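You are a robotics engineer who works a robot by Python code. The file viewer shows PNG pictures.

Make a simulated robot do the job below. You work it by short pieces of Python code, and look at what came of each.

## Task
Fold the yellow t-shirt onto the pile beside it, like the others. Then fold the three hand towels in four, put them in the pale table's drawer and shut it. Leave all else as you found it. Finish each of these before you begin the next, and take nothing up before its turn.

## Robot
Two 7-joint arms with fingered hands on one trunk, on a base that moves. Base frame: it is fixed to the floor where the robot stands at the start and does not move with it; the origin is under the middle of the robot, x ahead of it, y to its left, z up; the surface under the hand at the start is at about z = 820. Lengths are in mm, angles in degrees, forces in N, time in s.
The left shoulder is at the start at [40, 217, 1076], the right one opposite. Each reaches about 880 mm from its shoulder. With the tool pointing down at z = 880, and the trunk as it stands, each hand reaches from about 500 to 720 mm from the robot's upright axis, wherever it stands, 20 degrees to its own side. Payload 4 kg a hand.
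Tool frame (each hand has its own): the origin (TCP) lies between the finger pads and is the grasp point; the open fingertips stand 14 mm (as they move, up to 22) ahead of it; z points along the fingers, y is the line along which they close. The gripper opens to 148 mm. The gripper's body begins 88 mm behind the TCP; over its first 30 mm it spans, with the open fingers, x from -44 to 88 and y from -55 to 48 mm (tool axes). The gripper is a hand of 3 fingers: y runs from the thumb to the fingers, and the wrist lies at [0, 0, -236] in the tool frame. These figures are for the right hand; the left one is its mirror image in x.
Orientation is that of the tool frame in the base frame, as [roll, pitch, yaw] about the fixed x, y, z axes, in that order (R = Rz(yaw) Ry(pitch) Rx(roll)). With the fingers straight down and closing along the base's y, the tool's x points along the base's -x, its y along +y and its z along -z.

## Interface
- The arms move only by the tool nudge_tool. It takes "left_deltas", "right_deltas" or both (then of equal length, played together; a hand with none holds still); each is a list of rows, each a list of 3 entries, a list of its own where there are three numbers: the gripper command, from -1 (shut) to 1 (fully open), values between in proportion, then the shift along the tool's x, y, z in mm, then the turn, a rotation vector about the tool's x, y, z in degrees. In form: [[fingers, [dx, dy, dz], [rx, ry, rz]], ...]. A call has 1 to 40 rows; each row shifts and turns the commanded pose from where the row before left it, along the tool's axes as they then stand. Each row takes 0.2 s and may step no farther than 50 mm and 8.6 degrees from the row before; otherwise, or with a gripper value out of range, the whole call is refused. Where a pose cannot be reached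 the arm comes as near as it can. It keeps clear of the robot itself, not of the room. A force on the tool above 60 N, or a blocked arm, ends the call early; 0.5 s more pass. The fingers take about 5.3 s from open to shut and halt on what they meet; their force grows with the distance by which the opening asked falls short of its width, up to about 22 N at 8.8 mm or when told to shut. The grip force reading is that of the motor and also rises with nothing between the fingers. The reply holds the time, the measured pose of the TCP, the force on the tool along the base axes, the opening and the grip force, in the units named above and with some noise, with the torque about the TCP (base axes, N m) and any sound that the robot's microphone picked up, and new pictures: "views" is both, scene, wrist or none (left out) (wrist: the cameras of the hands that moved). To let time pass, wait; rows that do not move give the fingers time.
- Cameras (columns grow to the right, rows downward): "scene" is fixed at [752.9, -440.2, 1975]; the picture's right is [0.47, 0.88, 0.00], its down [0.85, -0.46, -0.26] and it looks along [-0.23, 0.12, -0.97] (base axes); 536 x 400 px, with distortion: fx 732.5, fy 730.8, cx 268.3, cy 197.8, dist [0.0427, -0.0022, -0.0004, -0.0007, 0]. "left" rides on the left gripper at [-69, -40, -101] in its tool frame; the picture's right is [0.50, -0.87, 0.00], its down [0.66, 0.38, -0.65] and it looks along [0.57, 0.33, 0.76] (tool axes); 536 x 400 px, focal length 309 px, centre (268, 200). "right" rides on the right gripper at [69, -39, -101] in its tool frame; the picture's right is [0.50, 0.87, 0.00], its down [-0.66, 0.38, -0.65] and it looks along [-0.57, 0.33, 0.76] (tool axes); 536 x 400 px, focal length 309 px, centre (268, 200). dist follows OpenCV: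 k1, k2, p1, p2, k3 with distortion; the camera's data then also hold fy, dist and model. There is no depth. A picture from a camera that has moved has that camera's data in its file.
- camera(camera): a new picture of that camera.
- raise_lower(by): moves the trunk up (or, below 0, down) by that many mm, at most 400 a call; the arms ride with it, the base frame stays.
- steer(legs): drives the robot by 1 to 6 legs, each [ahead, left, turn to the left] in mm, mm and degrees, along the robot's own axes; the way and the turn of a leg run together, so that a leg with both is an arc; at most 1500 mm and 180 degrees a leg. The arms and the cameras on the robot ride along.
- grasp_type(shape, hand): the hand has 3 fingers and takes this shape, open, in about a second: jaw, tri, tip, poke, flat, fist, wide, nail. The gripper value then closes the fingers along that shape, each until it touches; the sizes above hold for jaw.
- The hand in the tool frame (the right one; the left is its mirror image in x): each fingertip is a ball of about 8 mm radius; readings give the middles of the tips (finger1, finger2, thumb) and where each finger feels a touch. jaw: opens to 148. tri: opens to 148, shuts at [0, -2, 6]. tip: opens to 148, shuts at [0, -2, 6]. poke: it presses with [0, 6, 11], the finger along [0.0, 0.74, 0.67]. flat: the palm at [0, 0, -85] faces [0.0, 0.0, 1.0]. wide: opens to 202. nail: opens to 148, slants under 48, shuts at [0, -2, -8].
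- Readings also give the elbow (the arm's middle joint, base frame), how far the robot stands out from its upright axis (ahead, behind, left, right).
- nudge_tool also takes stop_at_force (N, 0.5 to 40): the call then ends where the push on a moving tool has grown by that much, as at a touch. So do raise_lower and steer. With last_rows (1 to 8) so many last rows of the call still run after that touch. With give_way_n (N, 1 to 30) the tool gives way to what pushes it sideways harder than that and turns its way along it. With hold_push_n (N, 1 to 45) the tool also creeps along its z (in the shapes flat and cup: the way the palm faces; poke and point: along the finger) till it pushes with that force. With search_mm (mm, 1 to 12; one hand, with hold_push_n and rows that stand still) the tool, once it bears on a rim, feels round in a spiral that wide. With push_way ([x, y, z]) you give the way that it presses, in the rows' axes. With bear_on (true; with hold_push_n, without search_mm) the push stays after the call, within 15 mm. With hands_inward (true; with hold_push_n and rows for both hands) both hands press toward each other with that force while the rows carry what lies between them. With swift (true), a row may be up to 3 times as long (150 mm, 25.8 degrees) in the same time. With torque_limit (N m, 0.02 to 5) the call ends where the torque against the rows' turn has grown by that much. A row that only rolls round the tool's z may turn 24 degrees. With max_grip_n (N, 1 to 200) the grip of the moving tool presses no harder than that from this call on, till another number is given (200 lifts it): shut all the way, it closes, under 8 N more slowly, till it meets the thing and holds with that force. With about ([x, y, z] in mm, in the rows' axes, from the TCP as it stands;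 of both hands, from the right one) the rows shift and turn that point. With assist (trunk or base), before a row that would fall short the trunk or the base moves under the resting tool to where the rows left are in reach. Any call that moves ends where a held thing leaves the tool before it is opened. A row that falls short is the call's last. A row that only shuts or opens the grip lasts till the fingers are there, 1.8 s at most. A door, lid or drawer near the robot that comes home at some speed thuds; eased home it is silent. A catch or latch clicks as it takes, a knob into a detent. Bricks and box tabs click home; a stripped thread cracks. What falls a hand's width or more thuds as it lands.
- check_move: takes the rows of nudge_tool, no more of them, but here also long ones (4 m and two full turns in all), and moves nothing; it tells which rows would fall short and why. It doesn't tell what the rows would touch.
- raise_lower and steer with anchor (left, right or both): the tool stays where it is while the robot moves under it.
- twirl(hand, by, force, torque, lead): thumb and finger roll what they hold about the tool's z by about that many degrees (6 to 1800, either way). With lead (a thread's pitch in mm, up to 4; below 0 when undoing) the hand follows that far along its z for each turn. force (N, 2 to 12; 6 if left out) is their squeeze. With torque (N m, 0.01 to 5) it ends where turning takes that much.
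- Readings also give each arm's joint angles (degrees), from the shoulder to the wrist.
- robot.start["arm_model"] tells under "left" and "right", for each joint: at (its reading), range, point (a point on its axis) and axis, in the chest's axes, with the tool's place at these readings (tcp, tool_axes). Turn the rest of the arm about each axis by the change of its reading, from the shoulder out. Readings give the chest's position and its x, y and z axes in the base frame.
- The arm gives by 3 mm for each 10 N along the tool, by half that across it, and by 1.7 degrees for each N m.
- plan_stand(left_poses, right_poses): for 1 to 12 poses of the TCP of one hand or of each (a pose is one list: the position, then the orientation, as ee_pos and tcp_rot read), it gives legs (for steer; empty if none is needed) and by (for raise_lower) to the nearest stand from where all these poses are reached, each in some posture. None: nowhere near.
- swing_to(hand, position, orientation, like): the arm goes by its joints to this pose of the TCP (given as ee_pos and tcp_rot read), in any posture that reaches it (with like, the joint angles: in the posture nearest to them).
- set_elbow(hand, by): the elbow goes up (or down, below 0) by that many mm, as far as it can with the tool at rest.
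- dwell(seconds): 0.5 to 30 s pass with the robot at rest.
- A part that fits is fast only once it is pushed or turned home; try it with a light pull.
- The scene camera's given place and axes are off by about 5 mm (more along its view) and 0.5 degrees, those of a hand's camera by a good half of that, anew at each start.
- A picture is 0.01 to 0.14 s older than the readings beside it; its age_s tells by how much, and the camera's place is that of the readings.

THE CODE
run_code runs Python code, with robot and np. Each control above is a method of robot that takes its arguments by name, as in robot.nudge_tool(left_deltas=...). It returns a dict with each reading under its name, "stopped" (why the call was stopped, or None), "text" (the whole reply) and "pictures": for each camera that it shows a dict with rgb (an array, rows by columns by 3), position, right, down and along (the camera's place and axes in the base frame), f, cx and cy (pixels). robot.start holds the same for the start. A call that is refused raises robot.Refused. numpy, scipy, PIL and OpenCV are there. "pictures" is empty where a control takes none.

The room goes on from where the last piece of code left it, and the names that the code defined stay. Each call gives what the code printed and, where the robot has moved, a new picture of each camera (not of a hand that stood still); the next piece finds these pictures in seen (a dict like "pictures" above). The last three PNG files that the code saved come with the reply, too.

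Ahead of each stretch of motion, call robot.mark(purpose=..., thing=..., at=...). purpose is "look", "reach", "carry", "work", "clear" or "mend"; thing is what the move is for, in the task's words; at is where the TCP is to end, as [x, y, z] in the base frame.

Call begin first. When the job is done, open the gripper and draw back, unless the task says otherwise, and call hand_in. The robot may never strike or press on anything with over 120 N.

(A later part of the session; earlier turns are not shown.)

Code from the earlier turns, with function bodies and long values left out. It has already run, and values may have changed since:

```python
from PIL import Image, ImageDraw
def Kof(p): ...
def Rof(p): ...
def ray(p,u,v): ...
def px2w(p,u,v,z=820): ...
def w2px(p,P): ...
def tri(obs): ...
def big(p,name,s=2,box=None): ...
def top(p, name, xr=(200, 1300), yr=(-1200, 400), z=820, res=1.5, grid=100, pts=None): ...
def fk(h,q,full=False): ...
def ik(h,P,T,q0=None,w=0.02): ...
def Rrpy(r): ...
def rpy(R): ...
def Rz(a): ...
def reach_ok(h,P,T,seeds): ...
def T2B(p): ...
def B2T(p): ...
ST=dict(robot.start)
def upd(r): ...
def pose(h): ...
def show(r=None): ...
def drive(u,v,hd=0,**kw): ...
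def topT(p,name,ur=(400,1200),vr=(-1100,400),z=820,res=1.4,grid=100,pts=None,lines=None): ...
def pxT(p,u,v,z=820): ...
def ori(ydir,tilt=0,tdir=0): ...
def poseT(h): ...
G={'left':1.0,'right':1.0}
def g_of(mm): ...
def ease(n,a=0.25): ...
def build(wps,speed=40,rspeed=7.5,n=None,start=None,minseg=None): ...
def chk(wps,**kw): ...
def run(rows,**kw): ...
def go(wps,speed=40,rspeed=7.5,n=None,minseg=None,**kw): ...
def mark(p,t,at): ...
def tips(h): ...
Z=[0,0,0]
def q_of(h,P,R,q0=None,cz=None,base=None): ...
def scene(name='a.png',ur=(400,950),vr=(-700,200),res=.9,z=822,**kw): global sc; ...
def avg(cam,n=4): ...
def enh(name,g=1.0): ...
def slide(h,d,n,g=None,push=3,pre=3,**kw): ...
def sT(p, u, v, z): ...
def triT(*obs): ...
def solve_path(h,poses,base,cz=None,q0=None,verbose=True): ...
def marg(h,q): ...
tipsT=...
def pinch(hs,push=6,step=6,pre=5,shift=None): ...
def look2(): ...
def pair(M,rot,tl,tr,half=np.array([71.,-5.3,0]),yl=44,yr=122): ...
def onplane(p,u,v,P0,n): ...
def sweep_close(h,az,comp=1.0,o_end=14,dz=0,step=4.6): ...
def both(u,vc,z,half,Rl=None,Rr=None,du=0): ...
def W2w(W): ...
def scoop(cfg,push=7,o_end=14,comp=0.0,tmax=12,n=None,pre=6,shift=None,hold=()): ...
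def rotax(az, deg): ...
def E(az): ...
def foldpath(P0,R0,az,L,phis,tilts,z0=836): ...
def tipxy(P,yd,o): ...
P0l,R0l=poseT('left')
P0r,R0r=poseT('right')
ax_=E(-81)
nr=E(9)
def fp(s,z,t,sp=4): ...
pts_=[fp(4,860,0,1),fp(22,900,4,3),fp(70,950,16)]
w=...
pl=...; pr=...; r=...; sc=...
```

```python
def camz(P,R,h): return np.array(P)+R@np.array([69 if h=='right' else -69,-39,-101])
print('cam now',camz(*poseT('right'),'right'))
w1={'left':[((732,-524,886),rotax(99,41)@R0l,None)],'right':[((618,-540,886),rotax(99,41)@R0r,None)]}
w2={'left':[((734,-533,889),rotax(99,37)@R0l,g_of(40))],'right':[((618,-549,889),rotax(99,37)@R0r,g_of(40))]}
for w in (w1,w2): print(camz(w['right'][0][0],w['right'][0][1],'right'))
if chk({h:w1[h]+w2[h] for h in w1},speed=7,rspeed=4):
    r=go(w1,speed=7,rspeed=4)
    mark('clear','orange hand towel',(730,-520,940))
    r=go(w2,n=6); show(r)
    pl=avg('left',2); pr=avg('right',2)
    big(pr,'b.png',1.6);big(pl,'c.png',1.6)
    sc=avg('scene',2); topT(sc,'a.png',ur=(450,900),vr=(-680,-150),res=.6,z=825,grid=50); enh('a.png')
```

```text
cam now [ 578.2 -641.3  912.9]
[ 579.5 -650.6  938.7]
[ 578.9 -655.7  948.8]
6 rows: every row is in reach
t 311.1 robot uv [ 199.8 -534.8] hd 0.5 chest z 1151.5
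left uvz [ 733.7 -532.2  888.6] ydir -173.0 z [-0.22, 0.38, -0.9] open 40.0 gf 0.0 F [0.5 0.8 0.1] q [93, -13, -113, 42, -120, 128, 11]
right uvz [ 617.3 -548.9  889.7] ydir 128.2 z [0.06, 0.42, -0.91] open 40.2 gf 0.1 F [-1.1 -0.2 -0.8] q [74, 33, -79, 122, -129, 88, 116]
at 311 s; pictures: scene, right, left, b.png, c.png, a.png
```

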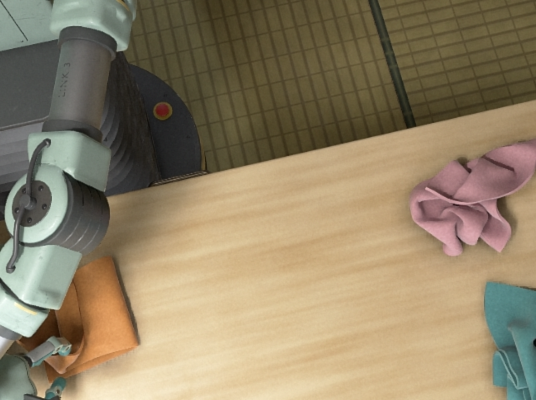

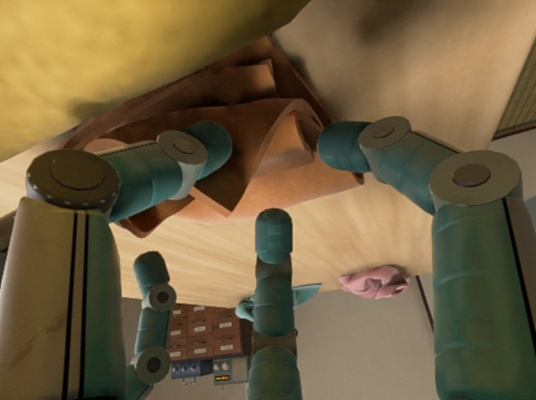

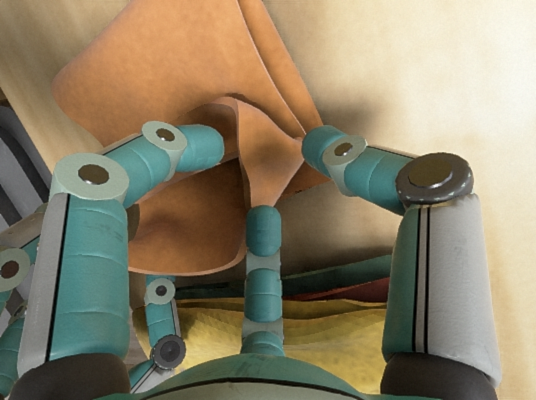

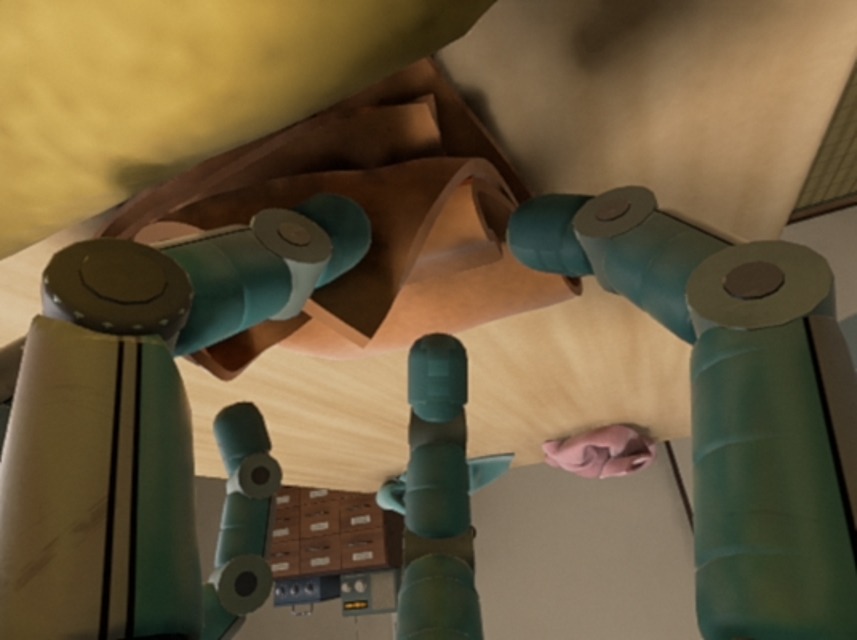

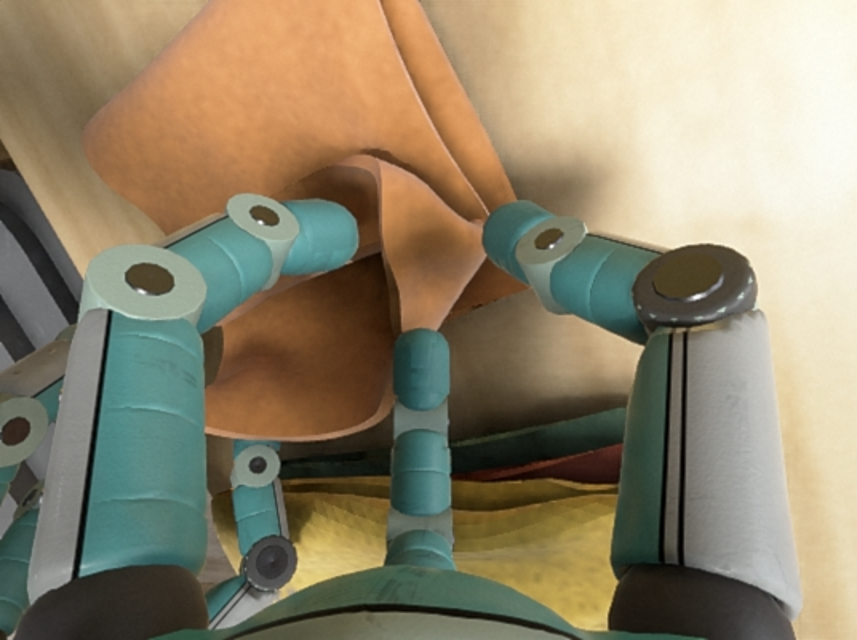

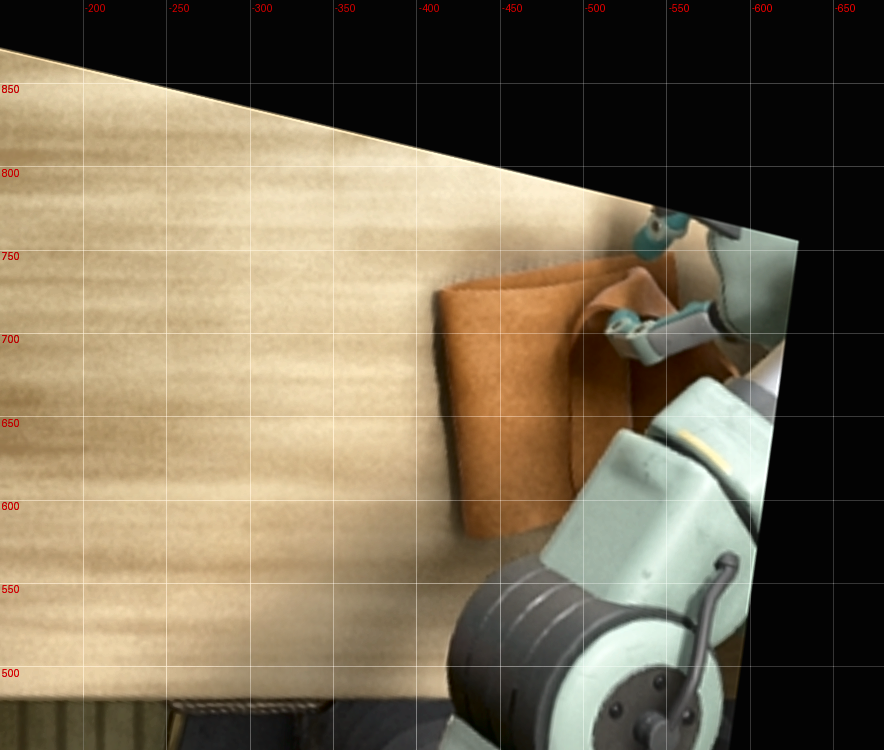

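```python
w={'left':[((735,-532,925),rotax(99,28)@R0l,g_of(50)),((720,-430,960),ori(185,10,-120),g_of(70)),((680,-320,950),ori(185,8,-120),g_of(80))],
   'right':[((612,-549,925),rotax(99,28)@R0r,g_of(50)),((590,-535,950),ori(135,8,0),g_of(70)),((580,-520,950),ori(135,10,10),g_of(80))]}
if chk(w,speed=28,rspeed=6):
    r=go(w,speed=28,rspeed=6); show(r)
    pl=avg('left',2); pr=avg('right',2)
    big(pr,'b.png',1.6);big(pl,'c.png',1.6)
    sc=avg('scene',3); topT(sc,'a.png',ur=(500,820),vr=(-640,-340),res=.4,z=835,grid=50); enh('a.png')
```

```text
12 rows: every row is in reach
t 314.9 robot uv [ 199.8 -534.8] hd 0.5 chest z 1155.3
left uvz [ 680.8 -320.8  950.8] ydir -175.4 z [-0.07, -0.12, -0.99] open 79.4 gf 0.0 F [ 0.3  0.4 -0.1] q [91, 45, -86, 102, -117, 111, 26]
right uvz [ 581.  -519.7  950. ] ydir 134.3 z [0.17, 0.02, -0.99] open 79.4 gf 0.1 F [ 0.8 -0.4 -0.7] q [95, 12, -90, 122, -130, 110, 120]
at 315 s; pictures: scene, right, left, b.png, c.png, a.png
```

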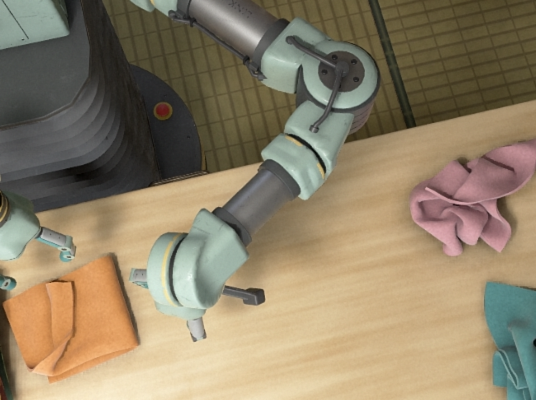

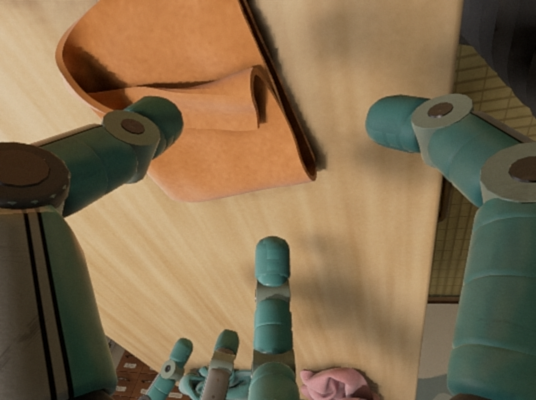

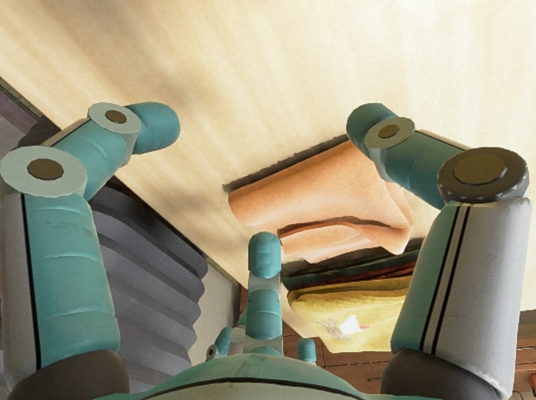

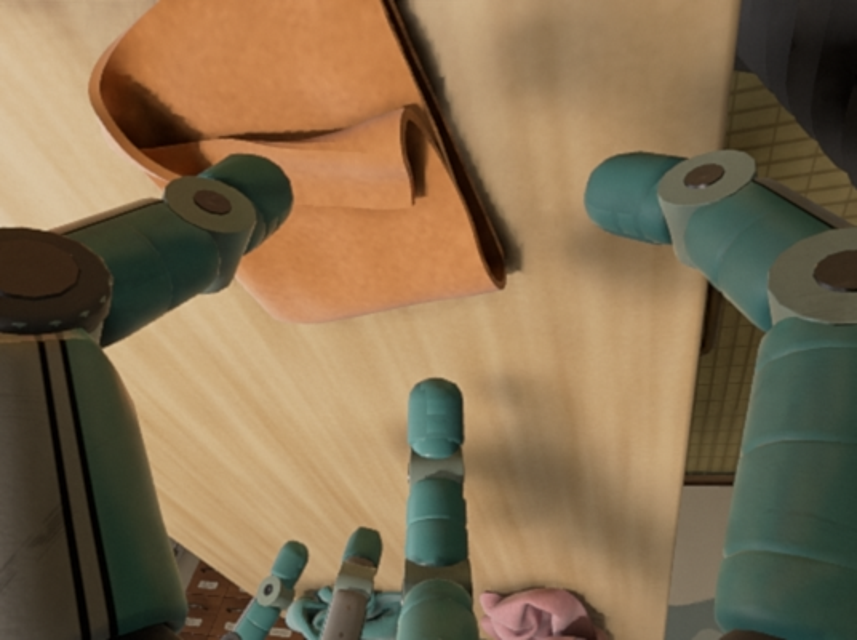

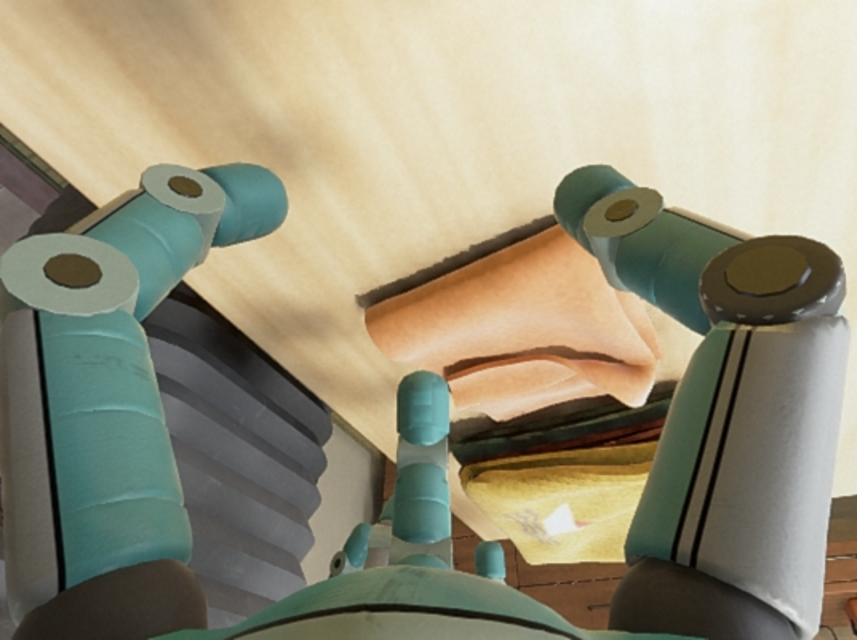

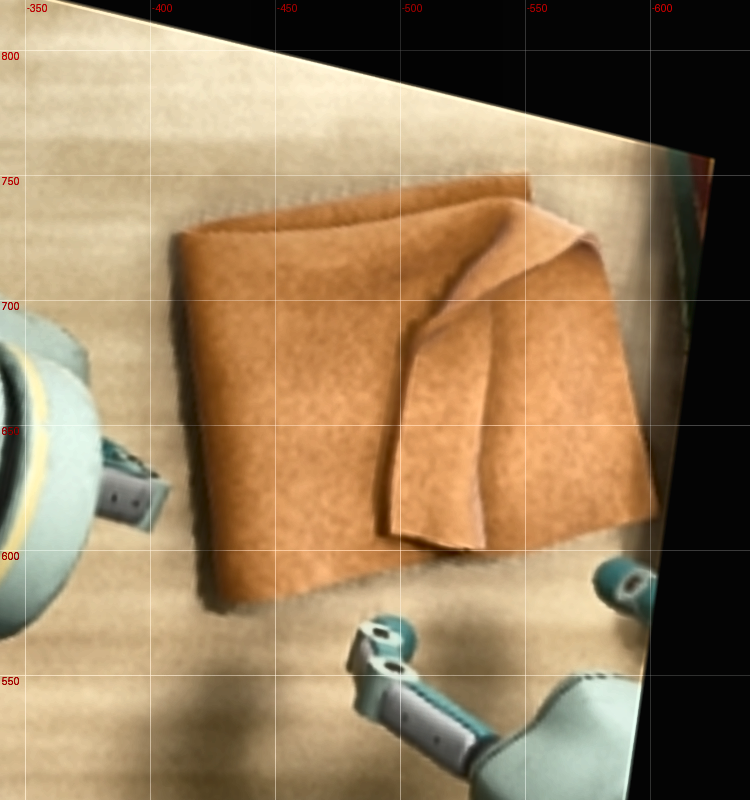

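```python
Pq=np.array([657,-503,858.])
print(tipxy(Pq,99,100))
w={'right':[(Pq+[-12,-2,45],ori(104,3,99),g_of(100)),(Pq,ori(99,2,99),g_of(100))],'left':[((685,-290,955),None,None),((690,-270,960),None,None)]}
if chk(w,speed=18,rspeed=6):
    mark('mend','orange hand towel',(654,-480,848))
    r=go(w,speed=18,rspeed=6); show(r)
    print(tipsT('right'))
    big(avg('right',2),'b.png',1.6);big(avg('left',2),'c.png',1.6)
```

```text
[array([ 703., -466.]), array([ 602., -482.]), array([ 666., -561.])]
10 rows: every row is in reach
t 317.5 robot uv [ 199.8 -534.8] hd 0.5 chest z 1155.3
left uvz [ 689.2 -270.2  960.1] ydir -175.4 z [-0.07, -0.12, -0.99] open 79.4 gf 0.0 F [ 0.1  0.  -0.1] q [94, 50, -88, 98, -116, 112, 17]
right uvz [ 656.8 -502.2  857.8] ydir 99.3 z [-0.0, 0.04, -1.0] open 99.1 gf 0.1 F [-0.1  0.2  0.9] q [81, 11, -89, 96, -133, 106, 132]
[[ 602.9 -480.4  852.4]
 [ 702.  -464.8  853. ]
 [ 665.6 -558.9  849.3]]
at 318 s; pictures: scene, right, left, b.png, c.png
```

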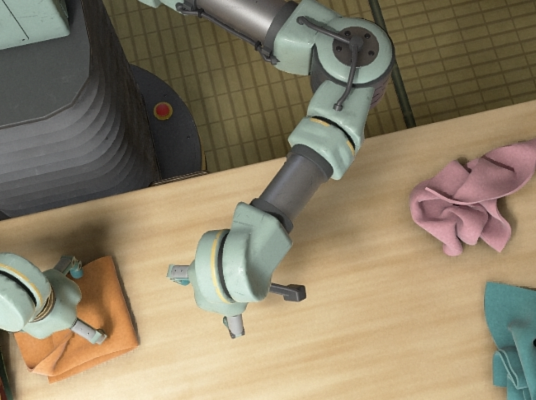

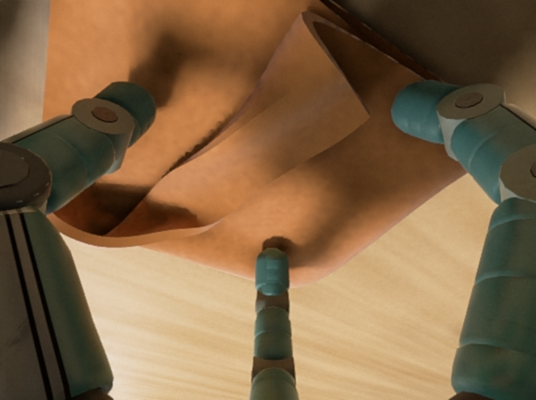

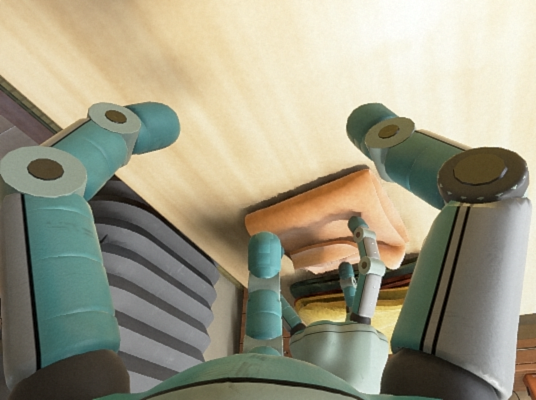

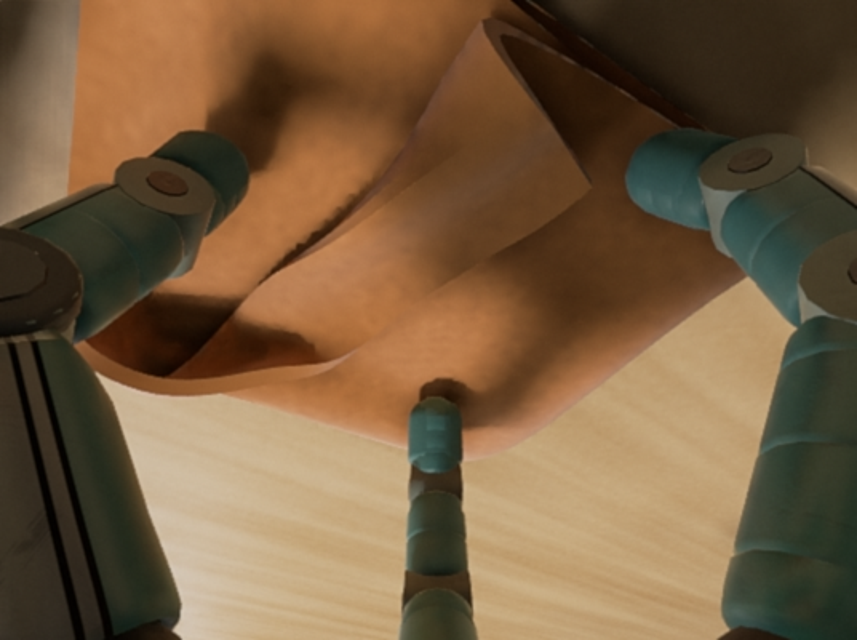

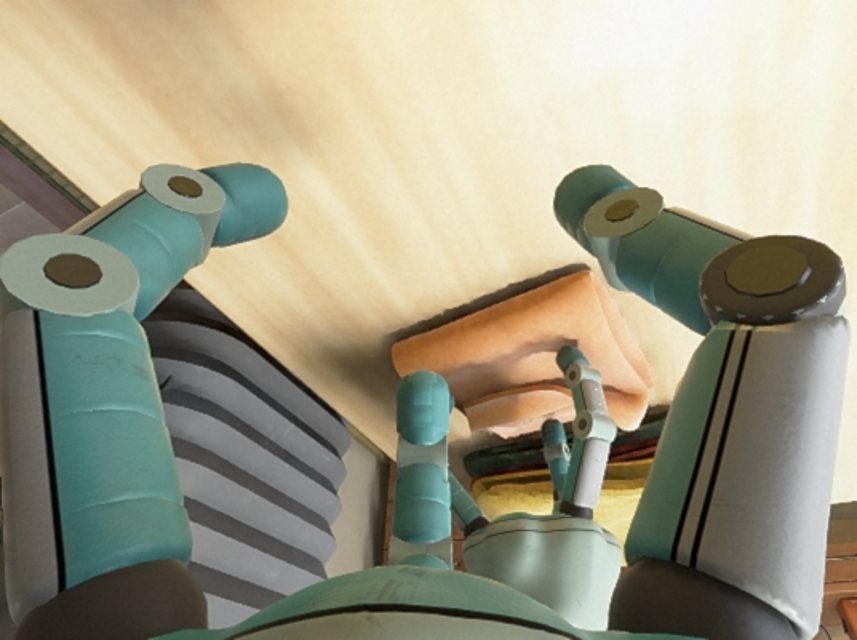

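```python
P,R=poseT('right'); dd=(R.T@(E(97)*22/6)).tolist(); g=G['right']
r=run({'right':[[g,[0,0,4],Z]]*2+[[g,Z,Z]]*3+[[g,dd,Z]]*6},hold_push_n=2.0); show(r)
sc=avg('scene',3); topT(sc,'a.png',ur=(500,820),vr=(-640,-340),res=.4,z=835,grid=50); enh('a.png')
big(avg('right',2),'b.png',1.6);big(avg('left',2),'c.png',3,(200,120,460,330))
```

```text
t 320.4 robot uv [ 199.8 -534.8] hd 0.5 chest z 1155.3
left uvz [ 689.1 -270.3  960.1] ydir -175.4 z [-0.07, -0.12, -0.99] open 79.4 gf 0.2 F [0.  0.3 0. ] q [94, 50, -88, 98, -116, 112, 17]
right uvz [ 653.9 -480.2  848.5] ydir 99.3 z [-0.0, 0.04, -1.0] open 100.1 gf 0.0 F [ 0.1 -1.7  0.9] q [80, 8, -89, 94, -134, 106, 133]
at 320 s; pictures: scene, right, a.png, b.png, c.png
```

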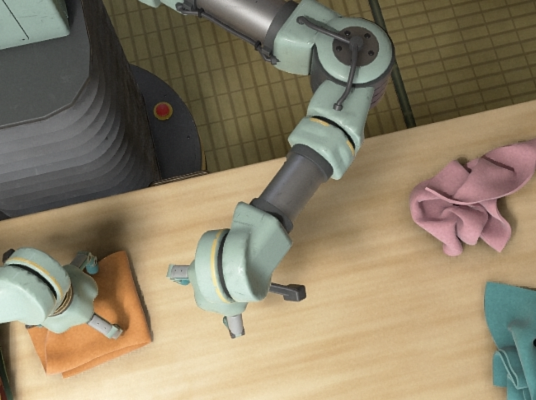

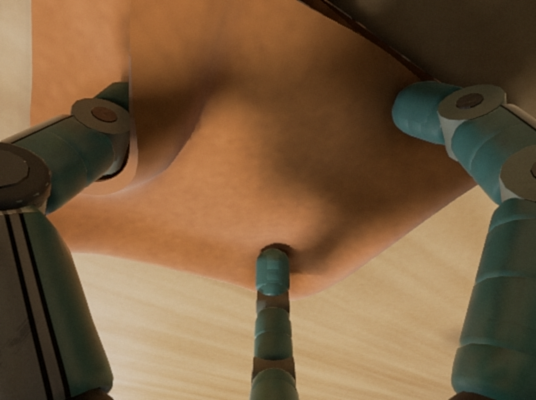

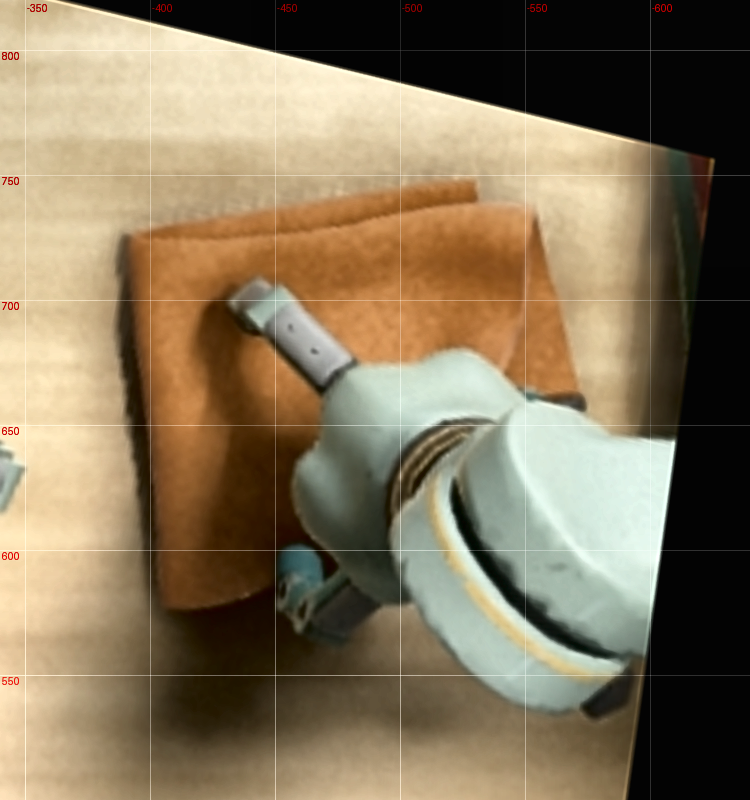

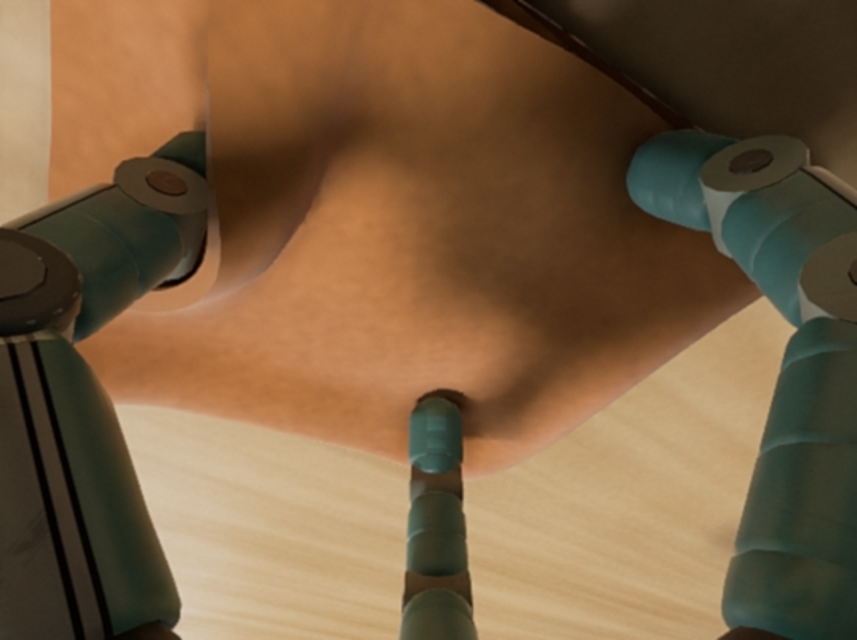

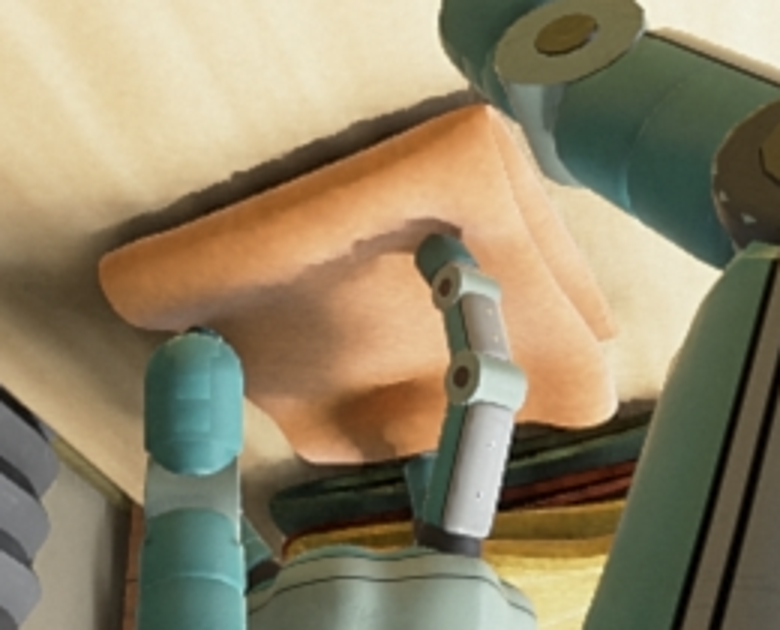

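```python
P,R=poseT('right')
w={'right':[(P+[0,-2,10],None,None),(P+[0,-22,32],None,None),((590,-530,945),ori(120,10,20),g_of(100))]}
if chk(w,speed=14):
    mark('clear','orange hand towel',(590,-530,945))
    r=go(w,speed=14); show(r)
    sc=avg('scene',3); topT(sc,'a.png',ur=(500,820),vr=(-640,-340),res=.4,z=835,grid=50); enh('a.png')
    big(avg('right',2),'b.png',1.6);big(avg('left',2),'c.png',3,(200,120,460,330))
```

```text
12 rows: every row is in reach
t 323.3 robot uv [ 199.8 -534.8] hd 0.5 chest z 1155.2
left uvz [ 689.3 -270.2  960. ] ydir -175.4 z [-0.07, -0.12, -0.99] open 79.4 gf 0.0 F [ 0.1  0.1 -0.2] q [94, 50, -88, 98, -116, 112, 17]
right uvz [ 589.7 -528.6  944.6] ydir 119.6 z [0.17, 0.05, -0.98] open 100.3 gf 0.1 F [ 0.2 -0.3 -0.8] q [92, 16, -88, 123, -133, 111, 131]
at 323 s; pictures: scene, right, a.png, b.png, c.png
```

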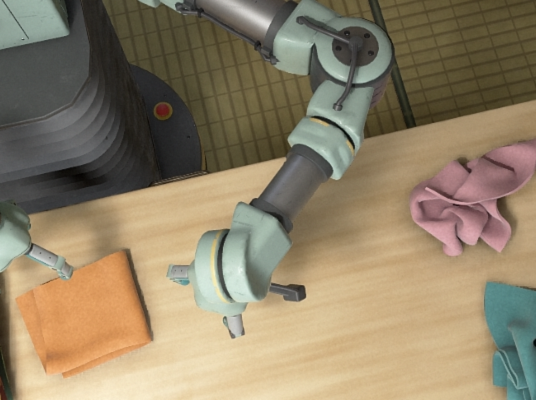

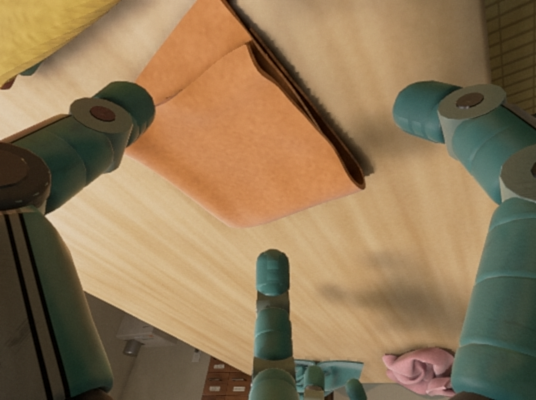

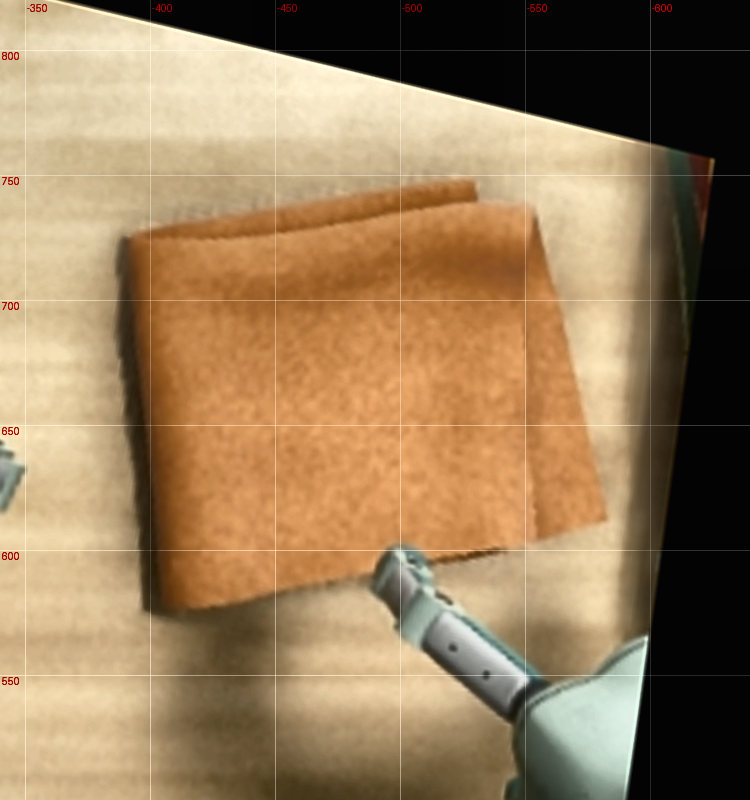

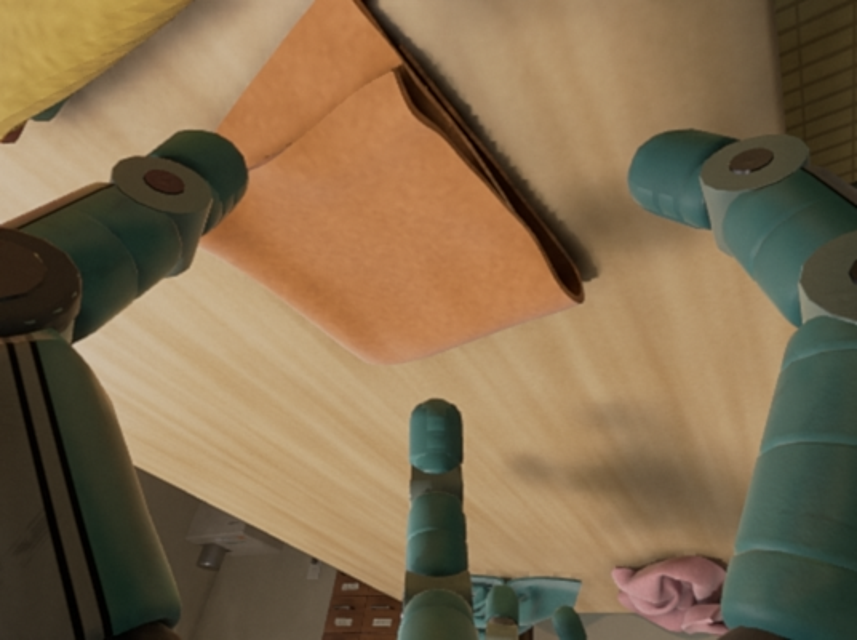

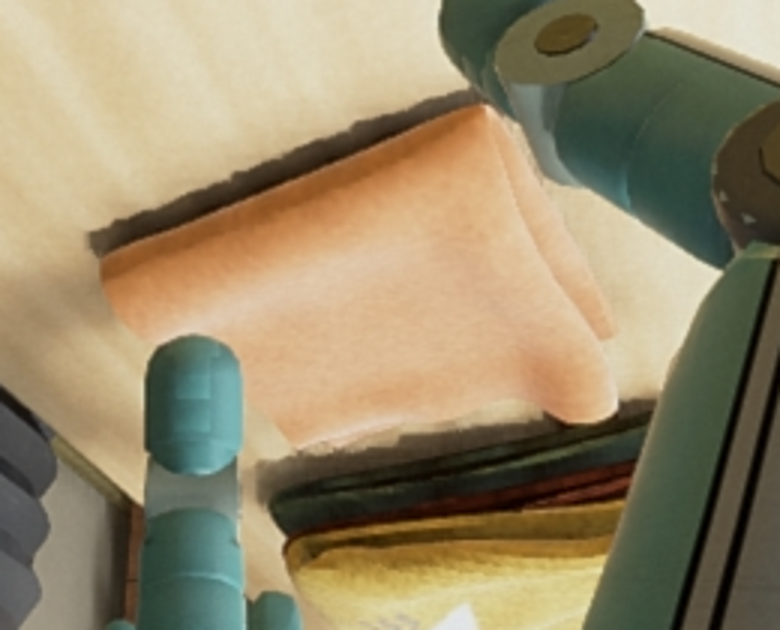

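```python
sc=avg('scene',8); topT(sc,'a.png',ur=(480,800),vr=(0,340),res=.35,z=840,grid=50); enh('a.png')
topT(sc,'b.png',ur=(700,1040),vr=(0,340),res=.4,z=840,grid=50); enh('b.png')
```

```text
at 323 s; pictures: a.png, b.png
```

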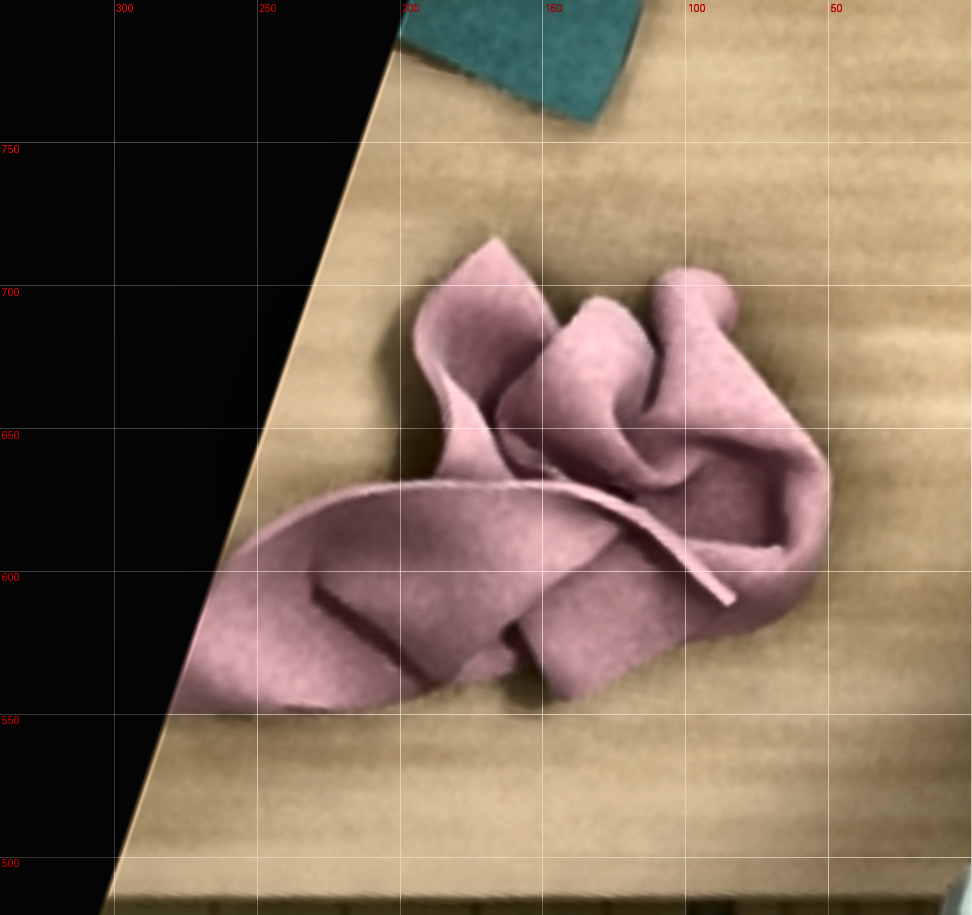

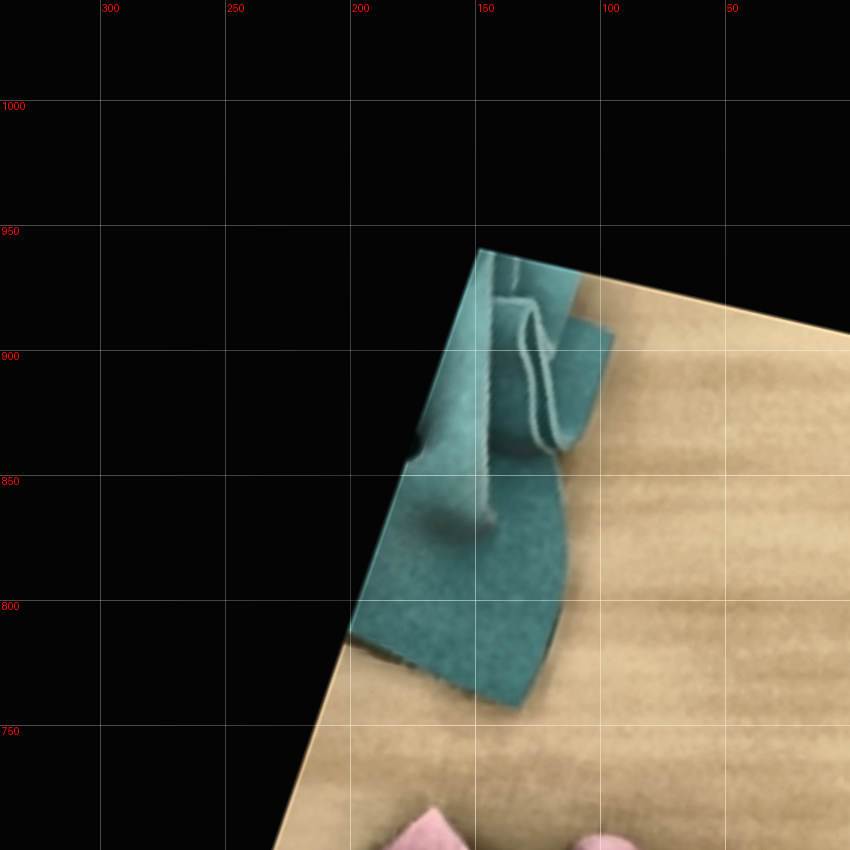

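```python
mark('reach','pink hand towel',(590,85,945))
r=drive(196,80,0); show(r)
pl=avg('left',3); pr=avg('right',3); sc=avg('scene',3)
big(pr,'b.png',1.8);big(pl,'c.png',1.8)
```

```text
t 326.8 robot uv [204.6  69.3] hd -0.4 chest z 1155.2
left uvz [691.2 330.6 959.9] ydir -175.9 z [-0.08, -0.12, -0.99] open 79.4 gf 0.1 F [-0.4  0.9 -0.3] q [94, 50, -88, 98, -116, 112, 18]
right uvz [589.5  72.9 944.4] ydir 119.2 z [0.17, 0.05, -0.98] open 100.3 gf 0.1 F [ 0.9 -0.3 -0.2] q [92, 16, -88, 123, -133, 111, 131]
at 327 s; pictures: scene, right, left, b.png, c.png
```

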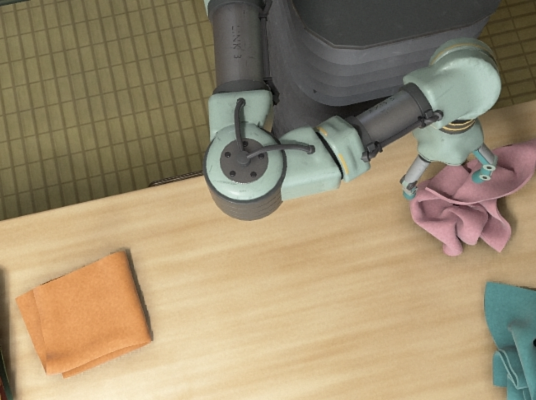

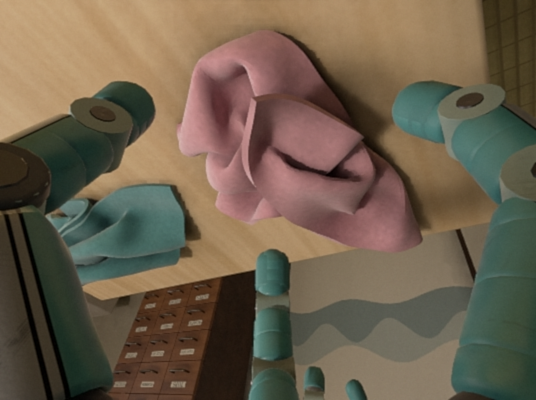

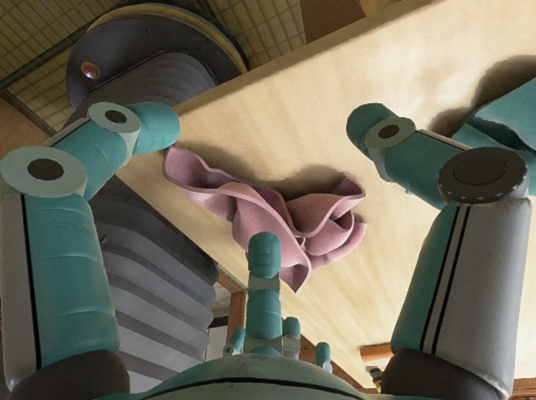

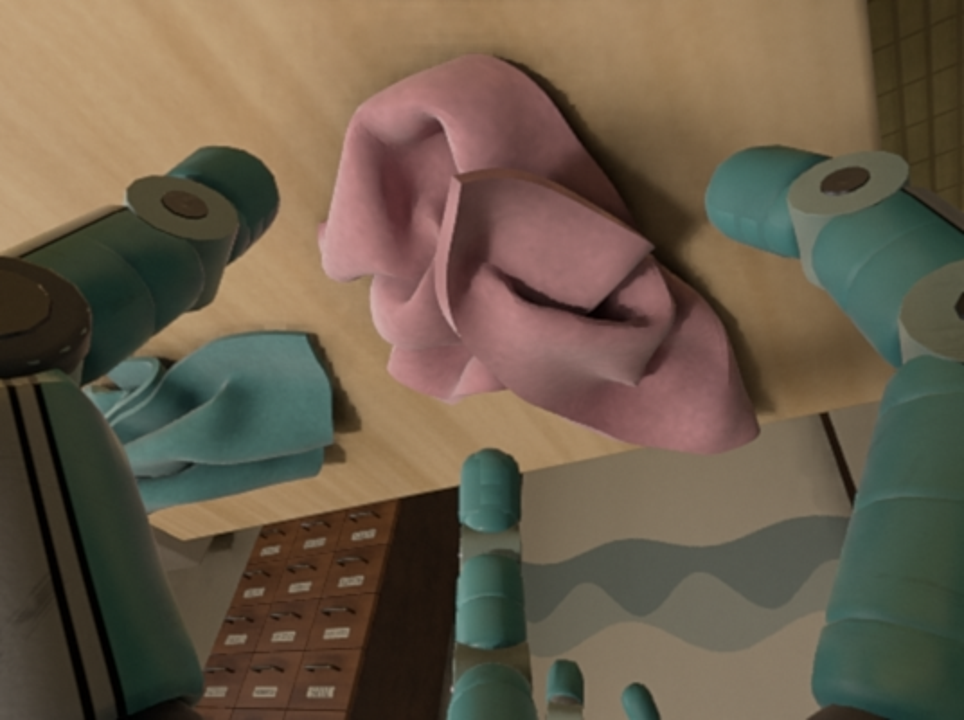

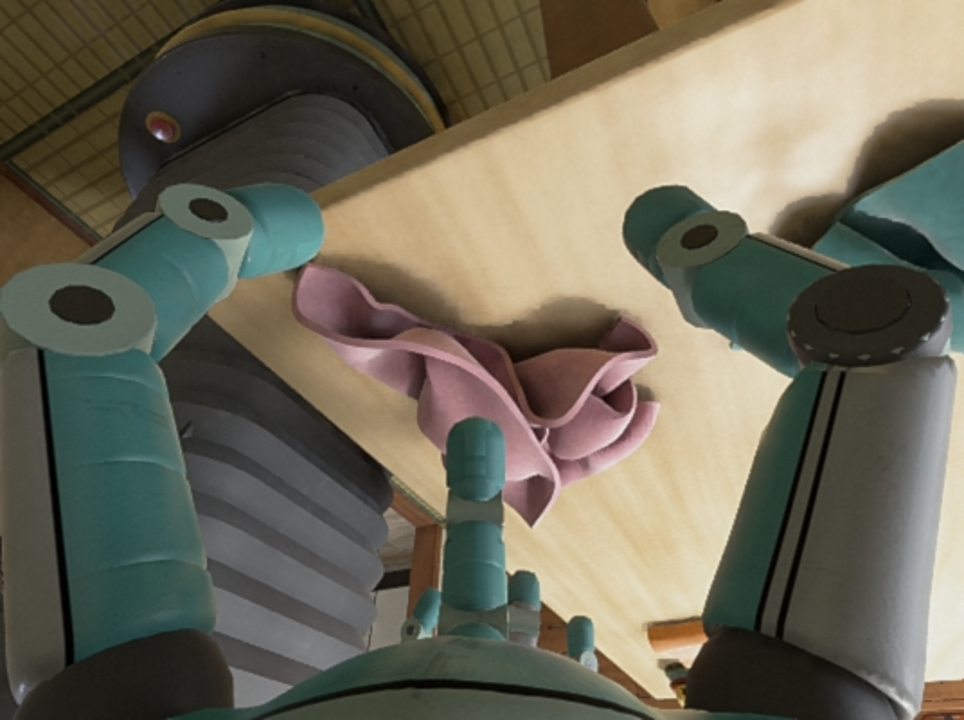

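```python
pl=avg('left',6); pr=avg('right',6)
big(pr,'b.png',3.6,(160,15,440,265)); enh('b.png'); big(pl,'c.png',4.2,(150,130,385,305)); enh('c.png')
print('B',triT((pr,254,98),(pl,297,292)))
print('left end',triT((pr,421,240),(pl,168,148)))
```

```text
B (array([602.1,  62.6, 879.4]), np.float64(0.6))
left end (array([560.7, 292.6, 831.9]), np.float64(9.2))
at 327 s; pictures: b.png, c.png
```

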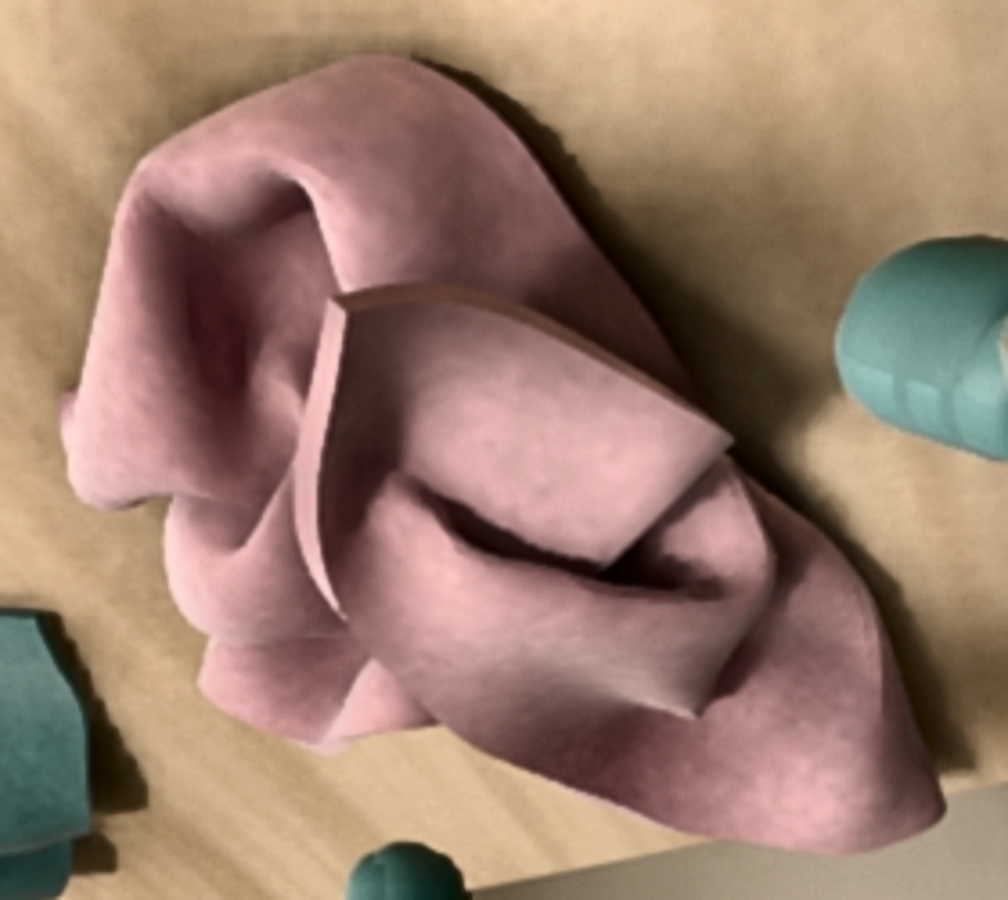

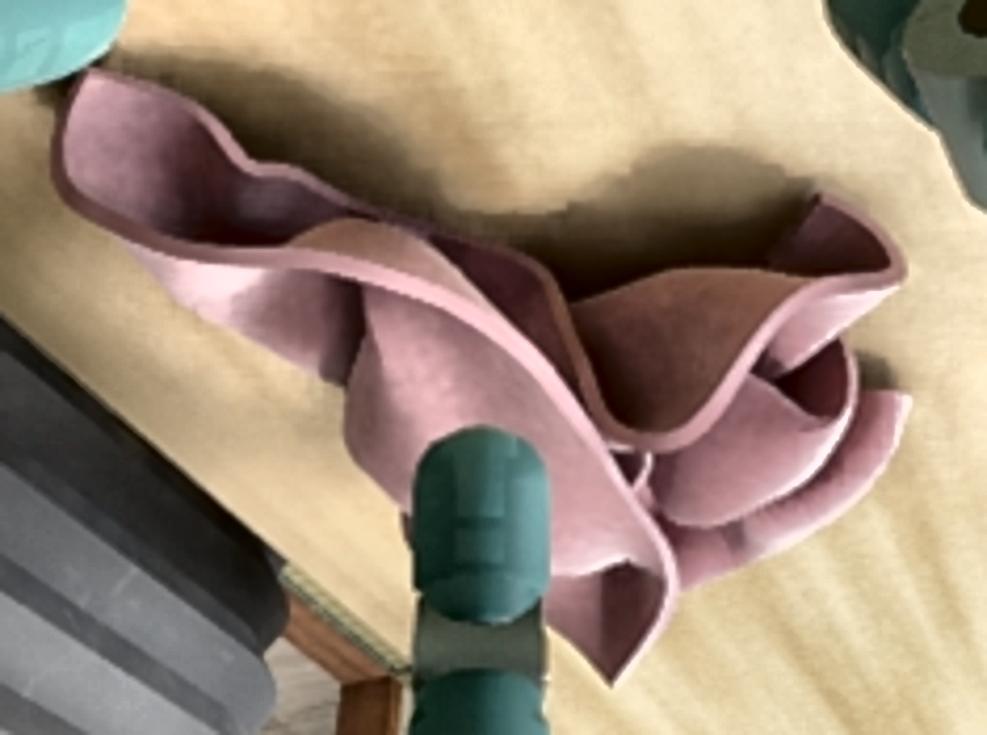

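```python
def curve3d(p1,c1,p2,c2,n=400):
    c2=np.array(c2,float); s=np.r_[0,np.cumsum(np.linalg.norm(np.diff(c2,axis=0),axis=1))]
    from scipy.interpolate import PchipInterpolator as PI
    cc=PI(s,c2)(np.linspace(0,s[-1],n))
    for q in c1:
        es=[];Xs=[]
        for k in cc:
            X,e=tri([(p1,q[0],q[1]),(p2,k[0],k[1])]); es.append(np.abs(e).max()); Xs.append(B2T(X))
        es=np.array(es); idx=[i for i in range(n) if (i==0 or es[i]<=es[i-1]) and (i==n-1 or es[i]<=es[i+1]) and es[i]<6]
        print(np.round(q),[(np.round(Xs[i]).tolist(),round(float(es[i]),1)) for i in idx])
cl=[(150+x/4.2,130+y/4.2) for x,y in [(90,70),(68,110),(58,165),(80,205),(130,235),(200,255),(300,258),(400,280),(480,315),(550,380),(600,440),(650,510),(670,570),(655,630),(612,685)]]
cr=[(160+x/3.6,15+y/3.6) for x,y in [(880,620),(915,720),(943,810),(900,840),(850,850),(700,835),(560,785),(440,722),(345,615),(310,550),(302,480),(315,390),(338,300)]]
curve3d(pl,cl,pr,cr,200)
print('C on table',pxT(pl,171.4,146.7,823))
print([np.round(pxT(pl,150+x/4.2,130+y/4.2,823)) for x,y in [(180,100),(250,165),(380,215),(540,265),(820,195)]])
# scene drift
for h in ('right',):
    for t in tipsT(h): print(t, sT(sc,*t))
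im=Image.fromarray(sc['rgb']).crop((380,130,536,270)).resize((936,840),Image.BICUBIC); d=ImageDraw.Draw(im)
for t in tipsT('right'):
    x,y=sT(sc,*t); x=(x+.5-380)*6; y=(y+.5-130)*6; d.ellipse([x-5,y-5,x+5,y+5],outline=(255,0,0))
im.save('a.png')
```

```text
[171. 147.] [([553.0, 276.0, 803.0], 0.0), ([581.0, 297.0, 842.0], 0.0)]
[166. 156.] [([553.0, 277.0, 820.0], 0.2), ([573.0, 293.0, 845.0], 0.4)]
[164. 169.] [([551.0, 274.0, 834.0], 0.1), ([565.0, 284.0, 850.0], 0.0)]
[169. 179.] [([551.0, 264.0, 838.0], 0.2), ([566.0, 276.0, 855.0], 0.2)]
[181. 186.] [([551.0, 247.0, 833.0], 0.0), ([574.0, 269.0, 861.0], 0.2)]
[198. 191.] [([552.0, 225.0, 822.0], 1.4), ([586.0, 259.0, 863.0], 0.2)]
[221. 191.] [([604.0, 249.0, 862.0], 0.2)]
[245. 197.] [([620.0, 233.0, 862.0], 0.2)]
[264. 205.] [([631.0, 215.0, 862.0], 0.2)]
[281. 220.] [([638.0, 193.0, 867.0], 0.2)]
[293. 235.] [([642.0, 172.0, 871.0], 0.3)]
[305. 251.] [([643.0, 142.0, 875.0], 0.0), ([623.0, 83.0, 836.0], 0.0)]
[310. 266.] [([639.0, 117.0, 878.0], 0.1), ([631.0, 92.0, 863.0], 0.1)]
[306. 280.] [([631.0, 109.0, 890.0], 0.1), ([623.0, 84.0, 877.0], 0.1)]
[296. 293.] [([621.0, 116.0, 906.0], 0.1), ([601.0, 62.0, 881.0], 0.7)]
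C on table [567.7 286.6 823. ]
[array([581., 271., 823.]), array([584., 247., 823.]), array([604., 219., 823.]), array([632., 186., 823.]), array([705., 180., 823.])]
[533.4  75.1 928.4] [421.1 138.4]
[619.6 123.4 945.7] [472.2 181.4]
[618.2  22.6 940.6] [404.6 196.9]
at 327 s; pictures: a.png
```

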